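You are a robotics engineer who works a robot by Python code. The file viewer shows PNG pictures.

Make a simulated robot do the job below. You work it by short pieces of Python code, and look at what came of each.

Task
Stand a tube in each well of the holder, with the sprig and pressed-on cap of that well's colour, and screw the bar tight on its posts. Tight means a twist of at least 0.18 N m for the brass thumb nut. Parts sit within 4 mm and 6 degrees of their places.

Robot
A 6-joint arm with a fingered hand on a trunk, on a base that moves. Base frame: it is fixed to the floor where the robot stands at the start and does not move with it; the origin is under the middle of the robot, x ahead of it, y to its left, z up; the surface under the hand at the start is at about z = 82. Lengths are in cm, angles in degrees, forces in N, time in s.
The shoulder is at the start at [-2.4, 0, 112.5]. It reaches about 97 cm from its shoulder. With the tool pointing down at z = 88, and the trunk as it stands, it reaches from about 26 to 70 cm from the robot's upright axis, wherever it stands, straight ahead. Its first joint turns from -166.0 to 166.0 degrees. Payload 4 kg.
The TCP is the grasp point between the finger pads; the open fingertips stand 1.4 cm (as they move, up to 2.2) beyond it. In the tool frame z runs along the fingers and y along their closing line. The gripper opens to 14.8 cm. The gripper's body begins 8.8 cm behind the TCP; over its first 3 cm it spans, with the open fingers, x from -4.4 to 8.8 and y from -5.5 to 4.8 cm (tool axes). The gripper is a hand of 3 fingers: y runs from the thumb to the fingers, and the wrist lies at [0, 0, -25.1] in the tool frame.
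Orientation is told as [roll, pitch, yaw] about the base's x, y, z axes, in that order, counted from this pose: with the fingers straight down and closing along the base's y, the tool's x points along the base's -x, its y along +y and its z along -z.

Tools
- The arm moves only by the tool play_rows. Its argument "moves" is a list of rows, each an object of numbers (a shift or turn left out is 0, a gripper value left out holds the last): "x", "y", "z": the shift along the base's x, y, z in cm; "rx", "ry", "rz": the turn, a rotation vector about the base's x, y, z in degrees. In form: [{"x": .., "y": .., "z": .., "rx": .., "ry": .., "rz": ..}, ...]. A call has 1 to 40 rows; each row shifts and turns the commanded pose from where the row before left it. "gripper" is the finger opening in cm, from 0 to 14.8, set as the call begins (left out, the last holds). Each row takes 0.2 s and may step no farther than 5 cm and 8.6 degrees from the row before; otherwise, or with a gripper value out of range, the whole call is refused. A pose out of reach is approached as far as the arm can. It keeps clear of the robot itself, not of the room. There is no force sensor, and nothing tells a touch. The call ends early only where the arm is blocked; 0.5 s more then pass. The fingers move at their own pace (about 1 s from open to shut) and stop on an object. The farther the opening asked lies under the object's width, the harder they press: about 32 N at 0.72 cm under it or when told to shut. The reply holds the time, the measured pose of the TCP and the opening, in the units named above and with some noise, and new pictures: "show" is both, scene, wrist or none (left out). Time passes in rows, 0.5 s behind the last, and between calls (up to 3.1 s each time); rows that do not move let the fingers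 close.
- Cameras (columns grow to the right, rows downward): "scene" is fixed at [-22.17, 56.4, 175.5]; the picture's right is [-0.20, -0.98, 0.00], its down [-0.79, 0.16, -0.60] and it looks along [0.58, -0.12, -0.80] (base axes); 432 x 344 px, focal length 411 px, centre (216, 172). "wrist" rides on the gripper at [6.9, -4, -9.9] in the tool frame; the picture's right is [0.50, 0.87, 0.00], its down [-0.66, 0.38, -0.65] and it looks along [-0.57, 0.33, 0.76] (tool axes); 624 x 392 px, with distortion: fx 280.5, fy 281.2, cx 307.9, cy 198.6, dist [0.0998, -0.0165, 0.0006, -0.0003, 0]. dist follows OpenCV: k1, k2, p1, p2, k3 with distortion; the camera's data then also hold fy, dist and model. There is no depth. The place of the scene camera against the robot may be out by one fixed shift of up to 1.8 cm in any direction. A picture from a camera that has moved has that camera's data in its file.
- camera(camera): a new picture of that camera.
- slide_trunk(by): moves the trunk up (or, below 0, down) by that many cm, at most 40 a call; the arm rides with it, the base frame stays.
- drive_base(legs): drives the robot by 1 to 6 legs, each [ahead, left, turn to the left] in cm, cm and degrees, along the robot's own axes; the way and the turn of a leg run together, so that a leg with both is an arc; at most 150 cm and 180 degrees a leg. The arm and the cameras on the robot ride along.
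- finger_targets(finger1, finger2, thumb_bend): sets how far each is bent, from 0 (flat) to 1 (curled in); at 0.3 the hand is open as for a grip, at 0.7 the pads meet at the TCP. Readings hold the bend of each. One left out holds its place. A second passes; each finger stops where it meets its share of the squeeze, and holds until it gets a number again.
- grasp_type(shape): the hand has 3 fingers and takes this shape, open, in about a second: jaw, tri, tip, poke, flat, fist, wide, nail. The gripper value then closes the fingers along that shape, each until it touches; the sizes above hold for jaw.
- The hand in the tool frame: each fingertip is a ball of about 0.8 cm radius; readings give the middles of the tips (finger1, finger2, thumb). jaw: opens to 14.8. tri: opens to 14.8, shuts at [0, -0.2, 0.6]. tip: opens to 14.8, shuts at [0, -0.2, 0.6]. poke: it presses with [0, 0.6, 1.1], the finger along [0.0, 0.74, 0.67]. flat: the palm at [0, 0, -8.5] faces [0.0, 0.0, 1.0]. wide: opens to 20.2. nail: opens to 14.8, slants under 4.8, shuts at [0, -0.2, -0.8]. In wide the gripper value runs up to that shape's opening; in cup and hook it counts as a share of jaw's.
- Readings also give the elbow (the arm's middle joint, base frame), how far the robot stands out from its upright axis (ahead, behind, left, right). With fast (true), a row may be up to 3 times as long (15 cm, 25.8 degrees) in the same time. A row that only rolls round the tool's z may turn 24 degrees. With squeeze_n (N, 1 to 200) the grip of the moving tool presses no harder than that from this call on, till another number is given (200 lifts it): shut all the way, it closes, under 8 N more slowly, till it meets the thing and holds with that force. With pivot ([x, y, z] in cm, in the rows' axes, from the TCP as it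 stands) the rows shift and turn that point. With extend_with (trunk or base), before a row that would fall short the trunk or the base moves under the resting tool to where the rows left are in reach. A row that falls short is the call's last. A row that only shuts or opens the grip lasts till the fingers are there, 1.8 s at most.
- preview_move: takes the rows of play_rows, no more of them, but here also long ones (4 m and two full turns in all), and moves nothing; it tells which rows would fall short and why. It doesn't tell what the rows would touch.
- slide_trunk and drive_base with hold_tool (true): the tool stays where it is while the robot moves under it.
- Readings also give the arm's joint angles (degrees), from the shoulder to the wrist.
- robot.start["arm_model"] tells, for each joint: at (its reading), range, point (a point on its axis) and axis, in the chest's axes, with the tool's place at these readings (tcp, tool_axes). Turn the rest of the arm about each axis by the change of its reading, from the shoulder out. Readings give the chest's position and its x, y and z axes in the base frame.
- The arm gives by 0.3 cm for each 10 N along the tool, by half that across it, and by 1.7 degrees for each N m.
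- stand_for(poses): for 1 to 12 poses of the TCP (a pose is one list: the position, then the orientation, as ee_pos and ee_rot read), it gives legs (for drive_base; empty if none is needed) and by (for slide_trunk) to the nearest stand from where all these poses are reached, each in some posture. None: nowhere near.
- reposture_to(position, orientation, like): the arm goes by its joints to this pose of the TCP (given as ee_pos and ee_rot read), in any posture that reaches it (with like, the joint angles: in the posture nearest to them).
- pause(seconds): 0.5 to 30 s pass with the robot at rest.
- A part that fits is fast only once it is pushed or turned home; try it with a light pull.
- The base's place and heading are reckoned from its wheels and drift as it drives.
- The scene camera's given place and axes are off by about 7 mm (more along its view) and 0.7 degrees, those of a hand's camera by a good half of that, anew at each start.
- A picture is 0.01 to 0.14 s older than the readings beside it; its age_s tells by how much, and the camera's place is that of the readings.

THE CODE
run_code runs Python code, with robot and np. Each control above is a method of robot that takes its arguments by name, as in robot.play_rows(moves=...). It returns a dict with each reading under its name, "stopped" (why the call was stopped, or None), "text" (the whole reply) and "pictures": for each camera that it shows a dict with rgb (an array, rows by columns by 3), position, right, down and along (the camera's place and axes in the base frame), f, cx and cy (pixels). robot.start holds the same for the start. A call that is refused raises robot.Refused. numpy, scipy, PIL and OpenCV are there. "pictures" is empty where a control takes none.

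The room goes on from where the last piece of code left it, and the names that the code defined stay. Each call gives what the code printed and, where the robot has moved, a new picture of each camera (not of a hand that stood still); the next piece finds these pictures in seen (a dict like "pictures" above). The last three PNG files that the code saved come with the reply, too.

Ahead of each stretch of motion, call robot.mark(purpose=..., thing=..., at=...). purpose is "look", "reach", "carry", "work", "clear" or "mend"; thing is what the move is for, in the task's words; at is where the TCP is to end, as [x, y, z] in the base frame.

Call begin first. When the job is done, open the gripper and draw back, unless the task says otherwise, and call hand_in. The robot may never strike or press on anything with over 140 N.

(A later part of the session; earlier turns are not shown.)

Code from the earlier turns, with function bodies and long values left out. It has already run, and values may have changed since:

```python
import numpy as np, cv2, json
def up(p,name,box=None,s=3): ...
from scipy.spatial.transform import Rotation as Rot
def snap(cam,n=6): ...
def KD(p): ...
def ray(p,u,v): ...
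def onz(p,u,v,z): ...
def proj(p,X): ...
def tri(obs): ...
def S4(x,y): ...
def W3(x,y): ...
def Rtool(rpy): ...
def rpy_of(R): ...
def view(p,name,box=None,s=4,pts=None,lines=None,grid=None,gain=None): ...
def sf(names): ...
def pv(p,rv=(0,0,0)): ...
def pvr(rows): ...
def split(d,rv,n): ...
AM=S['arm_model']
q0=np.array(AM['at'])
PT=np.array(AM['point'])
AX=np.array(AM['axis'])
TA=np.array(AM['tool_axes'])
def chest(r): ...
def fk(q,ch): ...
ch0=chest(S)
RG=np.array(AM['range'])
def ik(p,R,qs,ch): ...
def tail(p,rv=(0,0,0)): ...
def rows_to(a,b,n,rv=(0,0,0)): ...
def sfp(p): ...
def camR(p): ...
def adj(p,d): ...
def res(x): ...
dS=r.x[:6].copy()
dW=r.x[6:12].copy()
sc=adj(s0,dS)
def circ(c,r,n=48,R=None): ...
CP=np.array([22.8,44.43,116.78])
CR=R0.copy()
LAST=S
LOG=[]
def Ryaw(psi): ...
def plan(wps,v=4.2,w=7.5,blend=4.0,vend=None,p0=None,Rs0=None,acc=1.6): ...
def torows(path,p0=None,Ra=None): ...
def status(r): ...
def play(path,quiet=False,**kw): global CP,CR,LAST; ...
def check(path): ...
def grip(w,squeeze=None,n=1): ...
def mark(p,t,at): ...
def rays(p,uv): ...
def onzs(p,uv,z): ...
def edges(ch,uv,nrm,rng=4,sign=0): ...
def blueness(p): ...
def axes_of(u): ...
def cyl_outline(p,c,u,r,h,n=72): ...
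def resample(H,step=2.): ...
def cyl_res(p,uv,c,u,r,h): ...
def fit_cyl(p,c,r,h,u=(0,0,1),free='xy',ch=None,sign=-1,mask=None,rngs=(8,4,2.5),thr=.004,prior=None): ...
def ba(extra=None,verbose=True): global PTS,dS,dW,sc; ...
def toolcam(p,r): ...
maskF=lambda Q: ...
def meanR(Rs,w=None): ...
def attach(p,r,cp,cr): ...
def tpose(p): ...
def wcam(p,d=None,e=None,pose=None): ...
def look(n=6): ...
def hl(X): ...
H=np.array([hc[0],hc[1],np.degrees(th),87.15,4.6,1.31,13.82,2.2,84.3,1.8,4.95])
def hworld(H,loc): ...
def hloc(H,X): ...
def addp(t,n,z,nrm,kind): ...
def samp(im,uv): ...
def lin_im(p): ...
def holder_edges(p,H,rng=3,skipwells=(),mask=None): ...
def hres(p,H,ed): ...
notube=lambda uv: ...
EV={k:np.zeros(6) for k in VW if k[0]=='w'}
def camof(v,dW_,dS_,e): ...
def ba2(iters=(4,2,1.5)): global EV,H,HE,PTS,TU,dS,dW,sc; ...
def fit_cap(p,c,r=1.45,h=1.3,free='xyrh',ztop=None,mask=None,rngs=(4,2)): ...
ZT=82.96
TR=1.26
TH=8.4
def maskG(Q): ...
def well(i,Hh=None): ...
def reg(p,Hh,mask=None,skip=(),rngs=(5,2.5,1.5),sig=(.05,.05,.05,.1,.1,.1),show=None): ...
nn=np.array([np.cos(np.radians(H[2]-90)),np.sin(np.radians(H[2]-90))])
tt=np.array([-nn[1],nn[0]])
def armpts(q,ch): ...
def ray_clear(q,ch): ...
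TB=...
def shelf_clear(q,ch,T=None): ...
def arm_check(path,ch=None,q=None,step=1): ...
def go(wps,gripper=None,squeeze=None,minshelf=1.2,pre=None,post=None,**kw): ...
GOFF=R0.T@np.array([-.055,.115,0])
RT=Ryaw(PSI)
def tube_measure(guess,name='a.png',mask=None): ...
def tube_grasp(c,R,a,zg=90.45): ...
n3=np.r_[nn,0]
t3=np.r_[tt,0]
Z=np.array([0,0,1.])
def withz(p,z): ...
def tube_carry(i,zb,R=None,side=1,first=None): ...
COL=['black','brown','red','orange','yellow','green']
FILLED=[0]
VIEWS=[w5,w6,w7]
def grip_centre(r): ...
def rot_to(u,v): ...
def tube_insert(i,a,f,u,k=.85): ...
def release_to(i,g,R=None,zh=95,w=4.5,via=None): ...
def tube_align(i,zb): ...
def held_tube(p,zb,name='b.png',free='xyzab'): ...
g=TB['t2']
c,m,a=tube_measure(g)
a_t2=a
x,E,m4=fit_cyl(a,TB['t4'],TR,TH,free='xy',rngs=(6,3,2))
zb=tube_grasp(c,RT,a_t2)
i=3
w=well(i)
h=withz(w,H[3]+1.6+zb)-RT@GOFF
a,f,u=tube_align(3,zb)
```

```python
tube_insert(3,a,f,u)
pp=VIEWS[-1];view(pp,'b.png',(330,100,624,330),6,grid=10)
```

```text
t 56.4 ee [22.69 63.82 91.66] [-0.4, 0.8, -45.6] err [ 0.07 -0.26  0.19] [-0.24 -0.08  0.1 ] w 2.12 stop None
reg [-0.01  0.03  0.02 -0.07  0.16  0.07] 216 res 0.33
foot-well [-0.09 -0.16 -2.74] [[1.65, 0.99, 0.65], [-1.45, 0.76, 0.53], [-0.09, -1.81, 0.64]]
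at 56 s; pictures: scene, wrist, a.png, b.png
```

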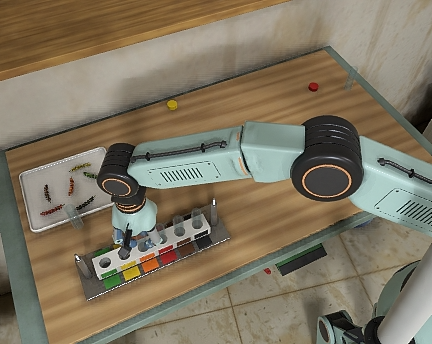

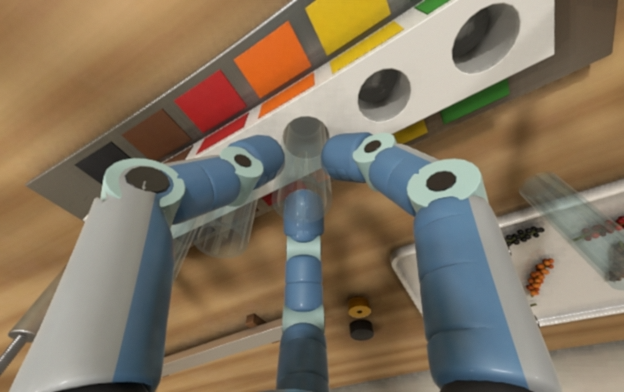

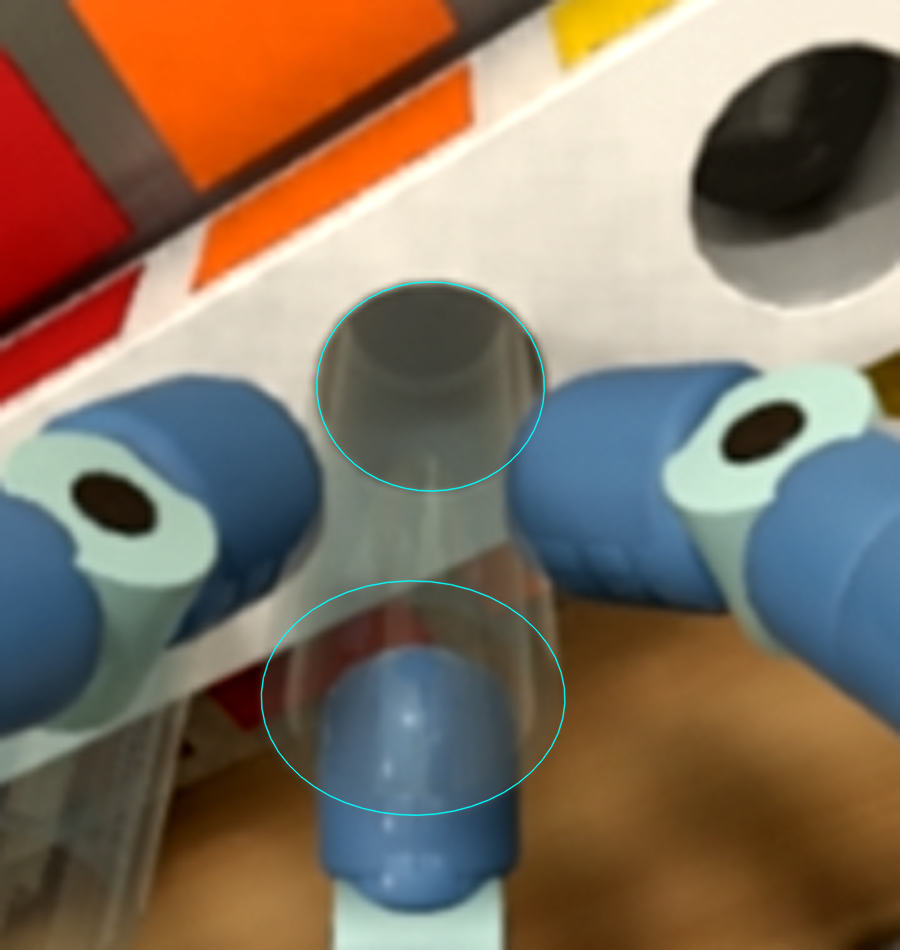

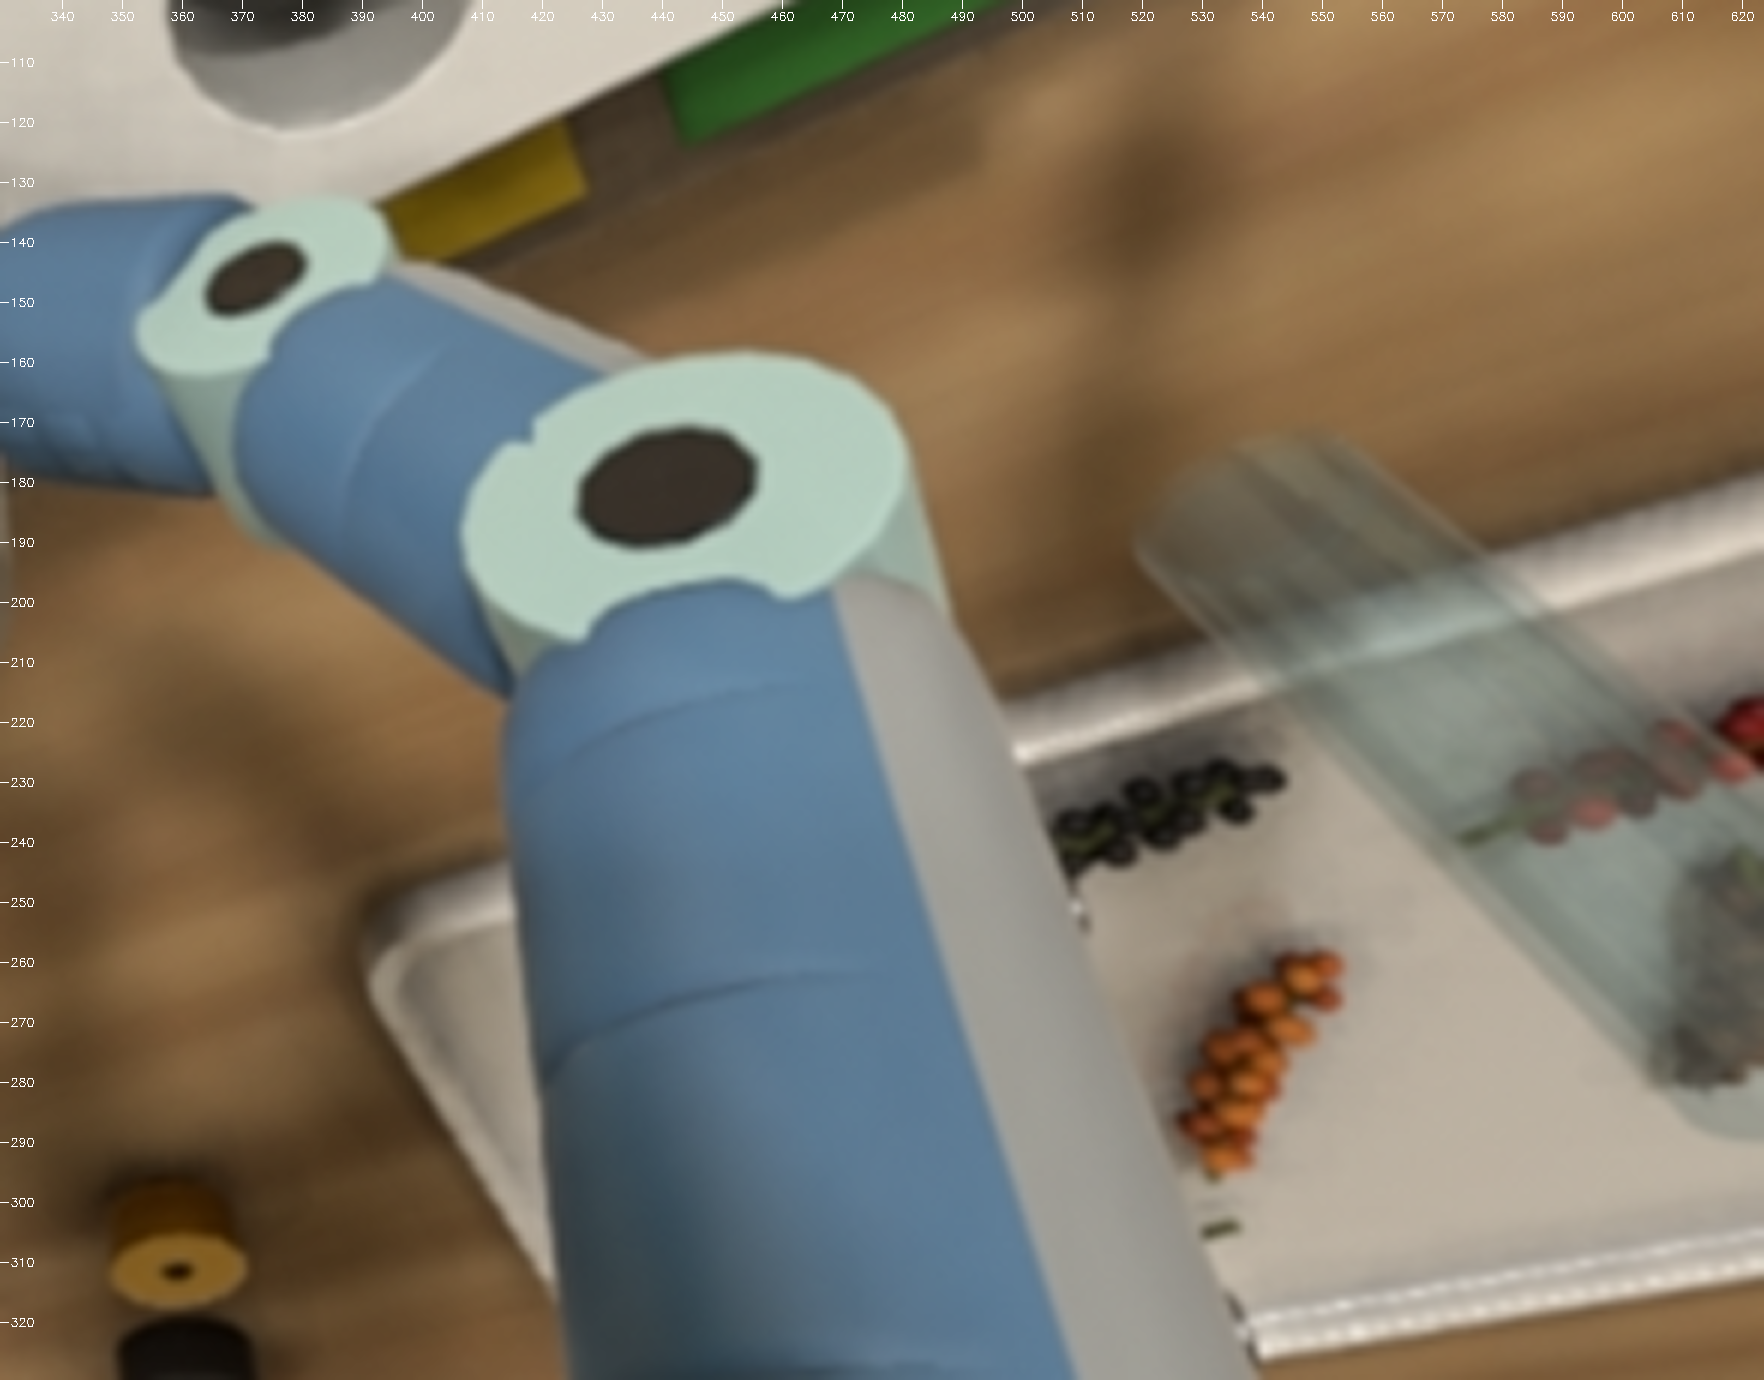

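```python
def S7(x,y): return (x+.5)/7-.5,130+(y+.5)/7-.5
def W6(x,y): return 260+(x+.5)/6-.5,(y+.5)/6-.5
SPU={'yellow':[((487,290),(768,1470)),((632,240),(617,1445))],'green':[((730,332),(628,1320)),((587,300),(708,1417))],'orange':[((500,325),(783,1442)),((488,458),(912,1340))],
'brown':[((355,508),(1040,1367)),((322,383),(945,1473))],'red':[((452,520),(993,1313)),((283,588),(1158,1332))],'black':[((668,460),(793,1248)),((530,553),(975,1240))]}
aw0=camof('w0',dW,dS,EV['w0']);SP={}
def nt(X):X=np.array(X);return np.array([X[:2]@nn,X[:2]@tt,X[2]])
def xy(n,t,z=0.):return np.r_[n*nn+t*tt,z]
for k,v in SPU.items():
    P=[tri([(sc,*S7(*s)),(aw0,*W6(*w))]) for s,w in v]
    Q=[.5*(onz(sc,*S7(*s),83.9)+onz(aw0,*W6(*w),83.9)) for s,w in v];SP[k]=np.array(Q)
    dd=Q[0]-Q[1];print(k,'z',P[0][0][2].round(2),P[1][0][2].round(2),'stem',nt(Q[0]),'end',nt(Q[1]),'len',np.linalg.norm(dd).round(2),'stem dir (table)',np.degrees(np.arctan2(dd[:2]@tt,dd[:2]@nn)).round())
for uv,wv in(((135,315),(993,1600)),((725,118),(460,1495)),((868,475),(672,1110)),((235,718),(1300,1262))):print('tray',nt(tri([(sc,*S7(*uv)),(aw0,*W6(*wv))])[0]))
print(nt(TB['t6']),[nt(well(i)) for i in range(6)])
```

```text
yellow z 84.37 83.86 stem [69.47 67.07 83.9 ] end [69.58 61.13 83.9 ] len 5.94 stem dir (table) 91.0
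green z 83.79 84.27 stem [63.41 58.93 83.9 ] end [67.32 63.65 83.9 ] len 6.13 stem dir (table) -130.0
orange z 84.15 84.14 stem [67.71 66.97 83.9 ] end [61.66 68.89 83.9 ] len 6.36 stem dir (table) -18.0
brown z 84.16 83.97 stem [61.63 73.88 83.9 ] end [67.79 73.69 83.9 ] len 6.16 stem dir (table) 178.0
red z 84.3 83.98 stem [59.61 70.83 83.9 ] end [59.14 76.88 83.9 ] len 6.07 stem dir (table) -86.0
black z 84.17 84.16 stem [58.7  62.85 83.9 ] end [56.83 68.52 83.9 ] len 5.97 stem dir (table) -72.0
tray [74.2  79.43 83.94]
tray [73.41 56.03 84.5 ]
tray [54.09 56.27 84.58]
tray [54.93 79.55 83.65]
[52.38 69.09 82.96] [array([37.82, 42.79, 86.93]), array([37.82, 47.39, 86.93]), array([37.82, 52.  , 86.93]), array([37.82, 56.61, 86.93]), array([37.82, 61.21, 86.93]), array([37.82, 65.82, 86.93])]
at 56 s; pictures: none, as the robot has not moved
```

```python
import time
TH0=H[2]-90
def Rz(a):return Rot.from_euler('z',a,degrees=True).as_matrix()
def stand_ch(n,t,h,ch=None):
    ch=ch0 if ch is None else ch
    Q=Rz(TH0+h);return xy(n,t)+Q@ch[0],Q@ch[1]
# fast closed-form IK (spherical wrist), elbow up
S_=PT[1];E_=PT[3];W_=PT[5];LT=np.linalg.norm(np.array(AM['tcp'])-W_)
L1=np.linalg.norm(E_-S_);L2=np.linalg.norm(W_-E_)
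def rv_(a,deg):
    a=a/np.linalg.norm(a);K=np.array([[0,-a[2],a[1]],[a[2],0,-a[0]],[-a[1],a[0],0]]);t=np.radians(deg);return np.eye(3)+np.sin(t)*K+(1-np.cos(t))*K@K
def Rchain(q,idx):
    R=np.eye(3)
    for i in idx:R=R@rv_(AX[i],q[i]-q0[i])
    return R
_r=lambda v:np.hypot(v[0],v[1])
A1=np.degrees(np.arctan2(_r(E_-S_),(E_-S_)[2]));G0=np.degrees(np.arccos((E_-S_)@(W_-E_)/L1/L2));B0=np.degrees(np.arctan2((W_-S_)[1],(W_-S_)[0]))
qz=q0.copy();qz[4:]=0;Rw0=Rchain(qz,[4,5,6]);_x=AX[4]/np.linalg.norm(AX[4]);_y=Rchain(qz,[4])@AX[5];_y-=_x*(_x@_y);_y/=np.linalg.norm(_y);BW=np.stack([_x,_y,np.cross(_x,_y)],1)
def fik(p,R,ch,flip=False):
    c,C=ch;Rl=C.T@R;w=C.T@(p-c)-LT*Rl[:,2]-S_;d=np.linalg.norm(w)
    cg=(d*d-L1*L1-L2*L2)/(2*L1*L2)
    if abs(cg)>1:return None
    g=np.degrees(np.arccos(cg));al=np.degrees(np.arctan2(_r(w),w[2]))-np.degrees(np.arccos((L1*L1+d*d-L2*L2)/(2*L1*d)))
    q=np.zeros(7);q[0]=q0[0]-(np.degrees(np.arctan2(w[1],w[0]))-B0);q[1]=q0[1]+al-A1;q[3]=q0[3]+g-G0
    M=BW.T@Rchain(q,[0,1,3]).T@Rl@TA@Rw0.T@BW
    a,b,c_=Rot.from_matrix(M).as_euler('XYX',degrees=True)
    if flip:a,b,c_=(a+360)%360-180,-b,(c_+360)%360-180
    q[4:]=a,b,c_;return q
print(L1,L2,LT,fik(CP,CR,ch0),LAST['joint angles'])
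def Rins(phi,pitch=0,up=1):
    """tool z at table bearing phi, pitched down; +x up"""
    z=Rz(TH0+phi)@np.array([np.cos(np.radians(pitch)),0,-np.sin(np.radians(pitch))]);x=up*(Z-z*z[2]);x/=np.linalg.norm(x)
    return np.stack([x,np.cross(z,x),z],1)
def Rpick(lead):
    x=-np.r_[lead[:2],0];x/=np.linalg.norm(x);z=-Z;return np.stack([x,np.cross(z,x),z],1)
def okq(q,m=3):return q is not None and (q[[0,1,3,4,5,6]]>RG[[0,1,3,4,5,6],0]+m).all() and (q[[0,1,3,4,5,6]]<RG[[0,1,3,4,5,6],1]-m).all()
for st in[(11,35,35),(11,42,30),(11,50,20),(11,60,0),(8,70,0),(11,80,-20),(11,88,-25)]:
    ch=stand_ch(*st);print('stand',st,'shoulder',nt(ch[0]+ch[1]@S_))
    s=''
    for k,v in SP.items():
        q=fik(withz(v[1]+(v[0]-v[1])*.33,84.7),Rpick(v[0]-v[1]),ch);s+=' %s:%s'%(k,'--' if q is None else '(q4 %.0f q7 %.0f sh %.1f)'%(q[3],q[6],shelf_clear(q,ch)))
    print(s)
    for i in(0,3,5):
        s=''
        for phi in(-45,-30,-15,0,180,165,150,135):
            q=fik(withz(well(i),95),Rins(phi),ch)
            if q is not None and q[3]<145 and q[5]<118:s+=' %d:%s'%(phi,np.round(q[[0,1,3,4,5,6]]).astype(int).tolist())
        print('   well',i,s)
```

```text
37.62971299385634 34.76583667913085 25.07212595692675 [-68.84  60.98   0.    47.76  -6.48  68.46  26.74] [-68.9, 60.4, 0.0, 48.7, -6.7, 68.3, 26.8]
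stand (11, 35, 35) shoulder [  9.03  33.53 112.53]
 yellow:(q4 55 q7 -156 sh 2.2) green:(q4 68 q7 65 sh 2.8) orange:(q4 65 q7 -40 sh 4.4) brown:(q4 44 q7 127 sh 5.0) red:(q4 64 q7 35 sh 7.1) black:(q4 84 q7 16 sh 7.4)
   well 0  -45:[-31, 51, 136, -69, 89, -76] 180:[24, 59, 87, 12, 117, -88] 165:[31, 58, 91, 21, 114, -85] 150:[37, 57, 97, 30, 110, -84] 135:[44, 56, 104, 38, 105, -85]
   well 3  -45:[-38, 53, 114, -63, 98, -94] -30:[-42, 52, 125, -73, 94, -87] -15:[-43, 52, 135, -86, 94, -77] 0:[-42, 54, 145, -100, 100, -67] 165:[17, 60, 85, 37, 114, -76] 150:[22, 57, 95, 45, 108, -77] 135:[27, 54, 105, 54, 101, -80]
   well 5  -45:[-41, 58, 95, -62, 105, -106] -30:[-44, 55, 108, -72, 99, -100] -15:[-46, 52, 120, -84, 96, -92] 0:[-46, 52, 131, -99, 97, -83] 165:[9, 63, 76, 47, 115, -67] 150:[13, 58, 88, 55, 107, -70] 135:[17, 55, 101, 65, 100, -75]
stand (11, 42, 30) shoulder [  8.91  40.71 112.53]
 yellow:(q4 65 q7 -162 sh 1.1) green:(q4 77 q7 59 sh 2.1) orange:(q4 76 q7 -46 sh 3.6) brown:(q4 61 q7 122 sh 3.5) red:(q4 77 q7 30 sh 6.4) black:(q4 93 q7 10 sh 7.0)
   well 0  180:[27, 59, 89, 4, 116, -92] 165:[34, 59, 91, 13, 115, -89] 150:[40, 58, 94, 22, 112, -87] 135:[47, 57, 100, 30, 108, -86]
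   well 3  -45:[-39, 51, 126, -66, 93, -85] -30:[-43, 52, 136, -76, 92, -76] 165:[19, 58, 89, 28, 114, -80] 150:[25, 56, 96, 37, 108, -81] 135:[31, 54, 105, 46, 103, -83]
   well 5  -45:[-44, 54, 110, -63, 100, -97] -30:[-47, 52, 121, -73, 96, -90] -15:[-49, 52, 132, -86, 95, -81] 0:[-48, 54, 142, -100, 100, -71] 165:[10, 60, 83, 39, 114, -73] 150:[16, 57, 93, 47, 107, -75] 135:[20, 54, 104, 56, 101, -79]
stand (11, 50, 20) shoulder [  8.72  49.09 112.53]
 yellow:(q4 73 q7 -169 sh 0.4) green:(q4 83 q7 51 sh 1.6) orange:(q4 85 q7 -53 sh 3.0) brown:(q4 74 q7 116 sh 2.5) red:(q4 89 q7 24 sh 5.8) black:(q4 101 q7 2 sh 6.6)
   well 0  180:[26, 59, 88, -6, 116, -96] 165:[32, 60, 87, 3, 117, -93] 150:[39, 60, 88, 12, 116, -89] 135:[46, 59, 92, 21, 114, -87]
   well 3  -45:[-43, 52, 138, -72, 90, -73] 180:[12, 59, 87, 9, 117, -87] 165:[18, 58, 90, 19, 114, -85] 150:[25, 56, 96, 27, 110, -83] 135:[31, 55, 103, 35, 105, -84]
   well 5  -45:[-49, 52, 125, -66, 94, -86] -30:[-53, 53, 135, -77, 93, -77] -15:[-54, 55, 144, -89, 96, -66] 165:[9, 58, 88, 29, 114, -79] 150:[15, 56, 96, 37, 108, -79] 135:[20, 54, 105, 46, 102, -82]
stand (11, 60, 0) shoulder [  8.54  59.93 112.53]
 yellow:(q4 77 q7 -178 sh -0.0) green:(q4 87 q7 42 sh 1.3) orange:(q4 91 q7 -62 sh 2.6) brown:(q4 83 q7 107 sh 1.7) red:(q4 98 q7 15 sh 5.3) black:(q4 106 q7 -9 sh 6.4)
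   well 0 
   well 3  180:[3, 58, 88, -4, 116, -92] 165:[10, 58, 88, 6, 116, -89] 150:[17, 58, 90, 15, 114, -86] 135:[23, 57, 95, 24, 111, -84]
   well 5  -45:[-60, 55, 141, -74, 91, -70] 180:[-6, 59, 87, 7, 116, -86] 165:[1, 58, 90, 16, 114, -84] 150:[7, 56, 95, 24, 110, -82] 135:[14, 54, 101, 33, 105, -82]
stand (8, 70, 0) shoulder [  5.54  69.93 112.53]
 yellow:(q4 66 q7 172 sh 1.4) green:(q4 77 q7 31 sh 2.4) orange:(q4 85 q7 -74 sh 3.4) brown:(q4 79 q7 96 sh 2.4) red:(q4 96 q7 2 sh 5.8) black:(q4 100 q7 -22 sh 6.9)
   well 0  0:[71, 55, 138, 107, 102, -103]
   well 3 
   well 5  135:[23, 59, 87, 25, 115, -82]
stand (11, 80, -20) shoulder [  8.67  80.77 112.53]
 yellow:(q4 70 q7 163 sh 0.7) green:(q4 79 q7 22 sh 1.9) orange:(q4 90 q7 -84 sh 2.7) brown:(q4 87 q7 87 sh 1.5) red:(q4 103 q7 -8 sh 5.2) black:(q4 103 q7 -34 sh 6.6)
   well 0  -45:[37, 54, 145, 167, 115, -91] -30:[50, 54, 140, 138, 108, -98] -15:[58, 53, 132, 116, 100, -95] 0:[61, 54, 121, 99, 96, -88]
   well 3  0:[56, 55, 143, 101, 101, -111]
   well 5 
stand (11, 88, -25) shoulder [  8.74  88.97 112.53]
 yellow:(q4 60 q7 156 sh 1.6) green:(q4 70 q7 14 sh 2.6) orange:(q4 84 q7 -92 sh 3.1) brown:(q4 83 q7 78 sh 1.8) red:(q4 99 q7 -18 sh 5.4) black:(q4 97 q7 -43 sh 6.8)
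   well 0  -45:[41, 51, 134, 159, 102, -89] -30:[50, 52, 128, 135, 97, -89] -15:[56, 54, 118, 115, 94, -84] 0:[58, 57, 106, 99, 94, -76]
   well 3  -15:[51, 54, 140, 117, 104, -104] 0:[55, 53, 131, 100, 97, -97]
   well 5  0:[51, 55, 145, 101, 101, -113]
at 56 s; pictures: none, as the robot has not moved
```

```python
res_={}
for ang in(-25,-10,0,10,20,30,40,50,60):
    for d in(64,68,72,76,80,84,88,92,96,100):
        p=d*np.array([np.cos(np.radians(ang+14)),np.sin(np.radians(ang+14))])
        if p@nn>76:continue
        r=robot.stand_for(poses=[[float(p[0]),float(p[1]),88,0,0,0]])
        if r['legs']:
            key=(tuple(map(tuple,r['legs'])),r['by']);res_[key]=res_.get(key,0)+1
for (L,by),c in sorted(res_.items(),key=lambda kv:np.array(kv[0][0][0][:2])@nn):
    b=np.array(L[0][:2]);print('n %.1f t %.1f'%(b@nn,b@tt),L,by,c)
```

```text
n 1.8 t 7.3 ((0.0, 7.5, 0.0),) 0.0 1
n 3.7 t 14.5 ((0.0, 15.0, 0.0),) 0.0 2
n 5.4 t -9.1 ((7.5, -7.5, 0.0),) 0.0 1
n 5.5 t 21.8 ((0.0, 22.5, 0.0),) 0.0 1
n 7.3 t -1.8 ((7.5, 0.0, 0.0),) 0.0 1
n 7.4 t 29.1 ((0.0, 30.0, 0.0),) 0.0 1
n 9.1 t 5.4 ((7.5, 7.5, 0.0),) 0.0 6
n 9.2 t 36.4 ((0.0, 37.5, 0.0),) 0.0 3
n 11.0 t 12.7 ((7.5, 15.0, 0.0),) 0.0 8
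n 11.0 t 43.6 ((0.0, 45.0, 0.0),) 0.0 3
n 12.7 t -11.0 ((15.0, -7.5, 0.0),) 0.0 3
n 12.8 t 20.0 ((7.5, 22.5, 0.0),) 0.0 7
n 14.6 t 27.2 ((7.5, 30.0, 0.0),) -10.0 2
n 16.3 t -27.3 ((22.5, -22.5, 0.0),) -10.0 1
n 16.4 t 3.6 ((15.0, 7.5, 0.0),) -10.0 5
n 16.5 t 34.5 ((7.5, 37.5, 0.0),) -10.0 2
n 18.0 t -51.0 ((30.0, -45.0, 0.0),) 0.0 1
n 18.3 t 41.8 ((7.5, 45.0, 0.0),) -20.0 1
n 18.3 t 41.8 ((7.5, 45.0, 0.0), (0.0, 0.0, 15.0)) -10.0 1
n 20.0 t -12.8 ((22.5, -7.5, 0.0),) -20.0 2
n 20.2 t 49.1 ((7.5, 52.5, 0.0),) -20.0 2
n 23.7 t 32.7 ((15.0, 37.5, 0.0), (0.0, 0.0, 15.0)) -20.0 2
n 27.4 t 47.2 ((15.0, 52.5, 0.0), (0.0, 0.0, 15.0)) -20.0 1
at 56 s; pictures: scene, wrist
```

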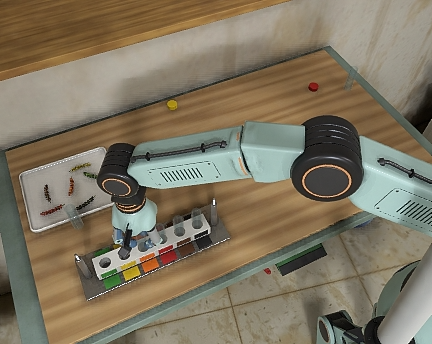

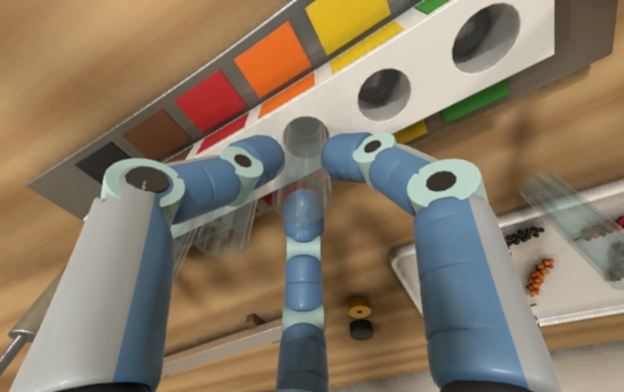

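```python
mark('clear','tube in the orange well',CP+[0,0,5]);grip(4.5);FILLED.append(3)
g=withz(TB['t4'],90.45)-RT@GOFF;mark('reach','tube for the yellow well',g)
wps=[(withz(CP,97.4),RT),(withz(well(3)+7*n3-10*t3,98.3),None),(xy(54,0,96),None),(g+7*t3-.6*n3,None),(g,None)]
path=plan(wps,blend=[2.5,5,8,3]);print(len(path),arm_check(path),check(path))
go(wps,blend=[2.5,5,8,3],gripper=6.0)
c,m,a=tube_measure(TB['t4'],mask=maskF);print(c-(a['tP']+a['tR']@GOFF))
```

```text
t 57.6 ee [22.65 63.8  91.65] [-0.4, 0.8, -45.6] err [ 0.03 -0.28  0.18] [-0.24 -0.08  0.1 ] w 4.49 stop None
25 {'ok': True, 'shelf': np.float64(1.2533997642416352), 'qmin': array([-69.44,  30.49,   0.  ,  32.77,  -7.34,  51.8 , -49.74]), 'qmax': array([ 5.3 , 64.3 ,  0.  , 90.8 ,  0.72, 75.36, 27.09]), 'qend': array([  5.3 ,  64.3 ,   0.  ,  32.77,   0.72,  75.36, -49.74]), 'dq': np.float64(10.479871416403391)} every row is in reach
t 63.0 ee [68.41 -6.88 90.59] [0.1, 0.2, -45.5] err [ 0.   -0.33  0.14] [0.21 0.07 0.2 ] w 5.92 stop None
tube [68.24 -6.22] moved [-0.21  0.21] res 0.16 175
[-0.22  0.44 -7.57]
at 63 s; pictures: scene, wrist, a.png
```

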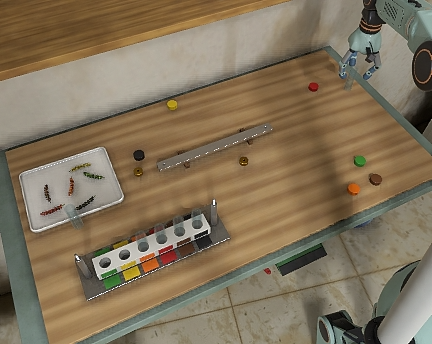

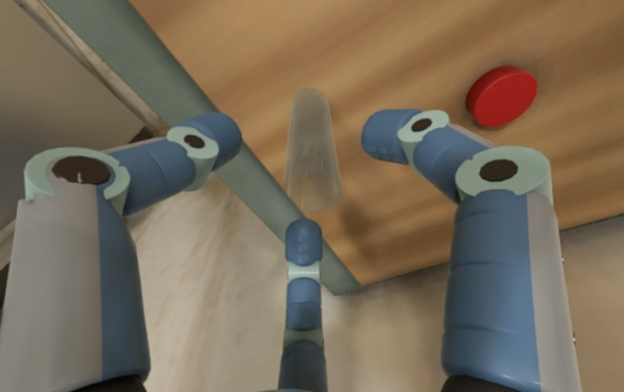

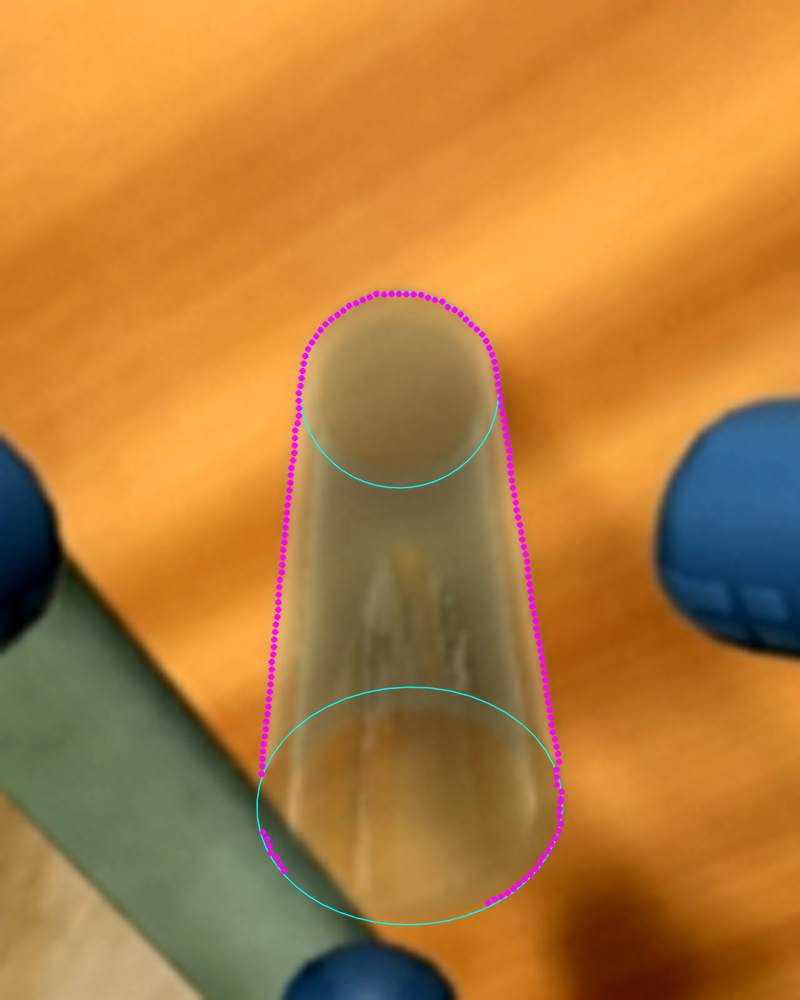

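```python
xx,E,m=fit_cap(a,PTS['rcap'],1.5,1.25,free='xy');print('red cap',xx,m);RCAP=xx[:3]
d=c-(a['tP']+a['tR']@GOFF)
go([(CP+[d[0],d[1],0],None)],gripper=4.2)
r=grip(0,squeeze=10);print(r['fingertips']);zb=tpose(look(1))[0][2]-ZT
mark('carry','tube into the yellow well',[35,6,98.5])
wps=[(CP+[-.3,0,1.0],None),(CP+[-7,1.5,1.6],None),(np.array([35,6,98.5]),None)]
print(arm_check(plan(wps,blend=[.5,3])))
go(wps,blend=[.5,3],minshelf=.3)
print(LAST['text'])
```

```text
red cap [70.55  4.54 84.21  1.5   1.25] 0.08661552715428547
t 63.7 ee [68.31 -6.26 90.66] [0.1, 0.1, -45.5] err [ 0.12 -0.15  0.21] [ 0.14 -0.    0.2 ] w 4.52 stop None
t 65.2 ee [68.38 -6.3  90.63] [0.1, 0.0, -45.5] err [ 0.19 -0.19  0.18] [ 0.07 -0.07  0.2 ] w 1.95 stop None
[[1.51, 0.81, 0.61], [-1.49, 0.92, 0.59], [0.01, -1.8, 0.63]]
{'ok': True, 'shelf': np.float64(1.2897530895894382), 'qmin': array([ -9.66,   6.97,   0.  ,  37.05,  -2.01,  39.48, -49.42]), 'qmax': array([  4.98,  61.56,   0.  , 126.07,   0.68,  73.81, -33.18]), 'qend': array([ -9.66,   6.97,   0.  , 126.07,  -2.01,  39.48, -33.18]), 'dq': np.float64(14.6583592543968)}
t 68.0 ee [34.95  5.95 98.46] [0.1, 0.0, -45.5] err [-0.05 -0.05 -0.04] [ 0.07 -0.07  0.2 ] w 1.99 stop None
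time_s: 68.0
ee_pos: [34.95, 5.95, 98.46]
ee_rot: [0.1, 0.0, -45.5]
gripper_width: 1.99
shape: jaw
bend: [0.65, 0.65, 0.65]
fingertips: [[1.41, 0.78, 0.43], [-1.49, 0.92, 0.59], [0.01, -1.8, 0.63]]
joint angles: [-9.3, 6.9, 0.0, 126.3, -1.8, 39.3, -33.8]
elbow: [10.47, 1.25, 147.99]
joints allow a turn about the tool's z of: [200.0, -140.0]
trunk travel left (down, up): [-27.5, 4.2]
robot x, y, heading: [-0.03, 0.18, -0.0]
stands out: [41.0, 27.8, 34.5, 26.0]
chest position: [-5.43, -0.07, 112.93]
chest axes: [[0.9912, 0.0, -0.1322], [0.0, 1.0, 0.0], [0.1322, 0.0, 0.9912]]
at 68 s; pictures: scene, wrist
```

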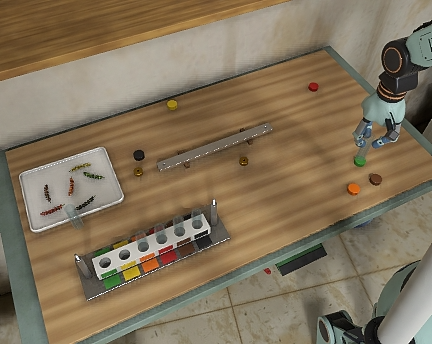

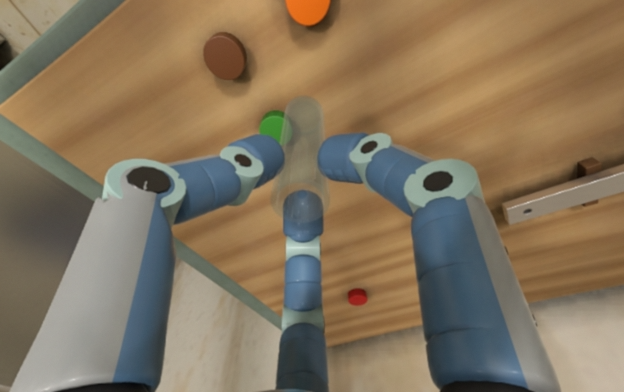

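```python
wcaps=look()
ST=(13.3,26.9,3.0);chB=stand_ch(*ST);QB=Rz(TH0+ST[2]);oB=xy(ST[0],ST[1])
rel=lambda p,R:(QB.T@(np.array(p)-oB)+[-.03,.18,0],QB.T@R)
def pv_rel(poses):
    path=plan([rel(*x) for x in poses],v=12,w=22,acc=100,blend=0)
    return len(path),check(path[:40])[:200]
print('shoulder',nt(chB[0]+chB[1]@S_))
PHI={0:108,1:150,2:150,3:150,4:150,5:150}
for i,k in enumerate(COL):
    v=SP[k]
    for e in(0,1):
        lead=(v[0]-v[1])*(1 if e==0 else -1);g=withz(v[1-e]+lead*.33,84.7);Rp=Rpick(lead);q=fik(g,Rp,chB)
        print(k,'stem first' if e==0 else 'tip first','--' if q is None else (np.round(q[[0,1,3,4,5,6]]),round(shelf_clear(q,chB),1)))
    Ri=Rins(PHI[i]);q=fik(withz(well(i),95),Ri,chB);print('   ins',np.round(q[[0,1,3,4,5,6]]),round(shelf_clear(q,chB),1),
      pv_rel([(xy(52,50,97),Rpick(-(Rz(TH0+PHI[i])@[1,0,0]))),(withz(well(i),100),Ri),(withz(well(i),95),Ri)]))
for k in('ycap','rcap','kcap','ocap','bcap','gcap'):
    q=fik(withz(PTS[k],84.4),Ryaw(-18.7),chB);print(k,'--' if q is None else (np.round(q[[0,1,3,4,5,6]]),round(shelf_clear(q,chB),1)))
for p in(withz(well(0),92.5),withz(well(5),92),withz(well(5),100),xy(37.8,70.4,101),xy(37.8,38.2,95),xy(37.8,54.3,93)):
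    print(nt(p),np.round(fik(p,Ryaw(-18.7),chB)),pv_rel([(xy(50,50,99),Ryaw(-18.7)),(p,Ryaw(-18.7))]))
```

```text
shoulder [ 10.85  26.7  112.53]
black stem first (array([-38.,  50.,  76.,  -6.,  48.,  26.]), np.float64(7.4))
black tip first (array([ -36.,   49.,   78.,   -6.,   47., -155.]), np.float64(6.9))
   ins [ 15.  50. 126.  60.  90. -93.] 10.6 (6, 'every row is in reach')
brown stem first (array([-38.,  79.,  16.,  -5.,  80., 133.]), np.float64(7.3))
brown tip first (array([-39.,  69.,  36.,  -5.,  69., -45.]), np.float64(6.4))
   ins [ -6.  55.  99.  41. 104. -78.] 6.0 (6, 'every row is in reach')
red stem first (array([-42.,  62.,  50.,  -6.,  62.,  43.]), np.float64(7.6))
red tip first (array([ -41.,   60.,   56.,   -6.,   58., -138.]), np.float64(7.2))
   ins [-11.  55.  97.  46. 103. -75.] 6.4 (6, 'every row is in reach')
orange stem first (array([-35.,  60.,  56.,  -5.,  59., -32.]), np.float64(4.8))
orange tip first (array([-34.,  62.,  50.,  -5.,  62., 146.]), np.float64(4.2))
   ins [-16.  57.  94.  51. 103. -72.] 6.9 (6, 'every row is in reach')
yellow stem first (array([ -29.,   63.,   47.,   -4.,   63., -148.]), np.float64(2.7))
yellow tip first (array([-30.,  66.,  41.,  -4.,  67.,  34.]), np.float64(3.5))
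   ins [-21.  58.  90.  55. 102. -68.] 7.6 (6, 'every row is in reach')
green stem first (array([-30.,  56.,  62.,  -5.,  55.,  75.]), np.float64(3.0))
green tip first (array([ -29.,   53.,   69.,   -5.,   52., -105.]), np.float64(3.1))
   ins [-25.  60.  85.  60. 102. -64.] 8.5 (6, 'every row is in reach')
ycap (array([ -1.,  68.,  36.,  -0.,  69., -53.]), np.float64(0.1))
rcap (array([ 37.,  69.,  37.,   5.,  68., -93.]), np.float64(4.1))
kcap (array([-18.,  47.,  81.,  -3.,  45., -34.]), np.float64(1.2))
ocap (array([  55.,   27.,  137.,   28.,   13., -137.]), np.float64(26.7))
bcap (array([  62.,   32.,  126.,   20.,   20., -134.]), np.float64(27.5))
gcap (array([  54.,   34.,  118.,   15.,   24., -122.]), np.float64(21.9))
[37.82 42.79 92.5 ] [-29.   9.   0. 140.  -9.  24. -18.] (3, 'every row is in reach')
[37.82 65.82 92.  ] [-53.  28.   0. 110. -10.  38.   7.] (4, 'every row is in reach')
[ 37.82  65.82 100.  ] [-54.  20.   0. 107.  -8.  49.   5.] (4, 'every row is in reach')
[ 37.8  70.4 101. ] [-57.  24.   0.  98.  -8.  54.   8.] (4, 'every row is in reach')
[37.8 38.2 95. ] [-21.   2.   0. 143.  -6.  28. -28.] (3, 'every row is in reach')
[37.8 54.3 93. ] [-44.  17.   0. 127. -10.  31.  -2.] (3, 'every row is in reach')
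at 68 s; pictures: scene, wrist
```

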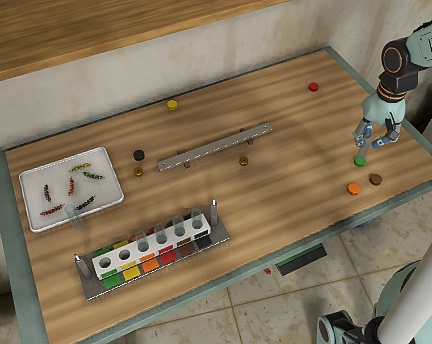

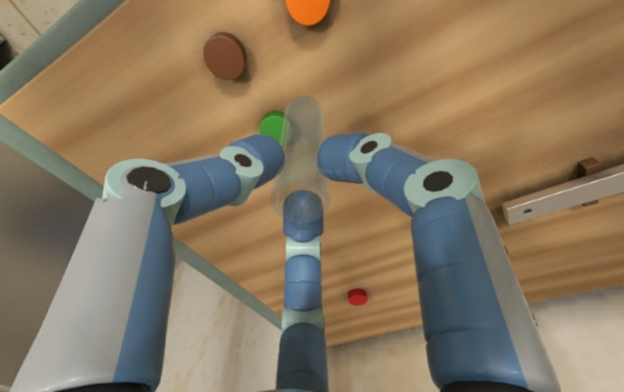

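```python
def se2(r):
    x,y,h=r['robot x, y, heading'];return np.array([x,y,0.]),Rz(h)
o0,Q0=se2(LAST);turn=TH0+ST[2];dv=QB.T@(oB-o0);print(turn,dv)
cp_rel=Q0.T@(CP-o0);cr_rel=Q0.T@CR
mark('carry','tube into the yellow well',oB+QB@cp_rel)
r=robot.drive_base(legs=[[0,0,float(turn)],[float(dv[0]),float(dv[1]),0]]);LAST=r;LOG.append(r);print(r['text'])
o1,Q1=se2(r);CP=o1+Q1@cp_rel;CR=Q1@cr_rel;status(r);print(nt(o1))
sB=snap('scene',6);view(sB,'a.png',None,4)
```

```text
17.201206537183907 [14.67 25.99  0.  ]
time_s: 72.2
ee_pos: [38.07, 45.01, 98.45]
ee_rot: [0.1, 0.2, -28.7]
gripper_width: 2.02
shape: jaw
bend: [0.65, 0.65, 0.64]
fingertips: [[1.41, 0.78, 0.43], [-1.54, 0.82, 0.56], [0.01, -1.8, 0.63]]
joint angles: [-9.1, 6.9, 0.0, 126.1, -1.7, 39.4, -34.1]
elbow: [16.14, 33.68, 147.82]
trunk travel left (down, up): [-27.5, 4.2]
robot x, y, heading: [6.34, 29.1, 16.9]
stands out: [41.1, 27.8, 34.6, 26.0]
chest position: [1.12, 27.77, 112.97]
chest axes: [[0.9486, 0.2873, -0.1324], [-0.2899, 0.9571, -0.0003], [0.1266, 0.0387, 0.9912]]
t 72.2 ee [38.07 45.01 98.45] [0.1, 0.2, -28.7] err [-0.1   0.16 -0.05] [0.18 0.13 0.1 ] w 2.02 stop None
[13.29 26.66  0.  ]
at 72 s; pictures: scene, wrist, a.png
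```

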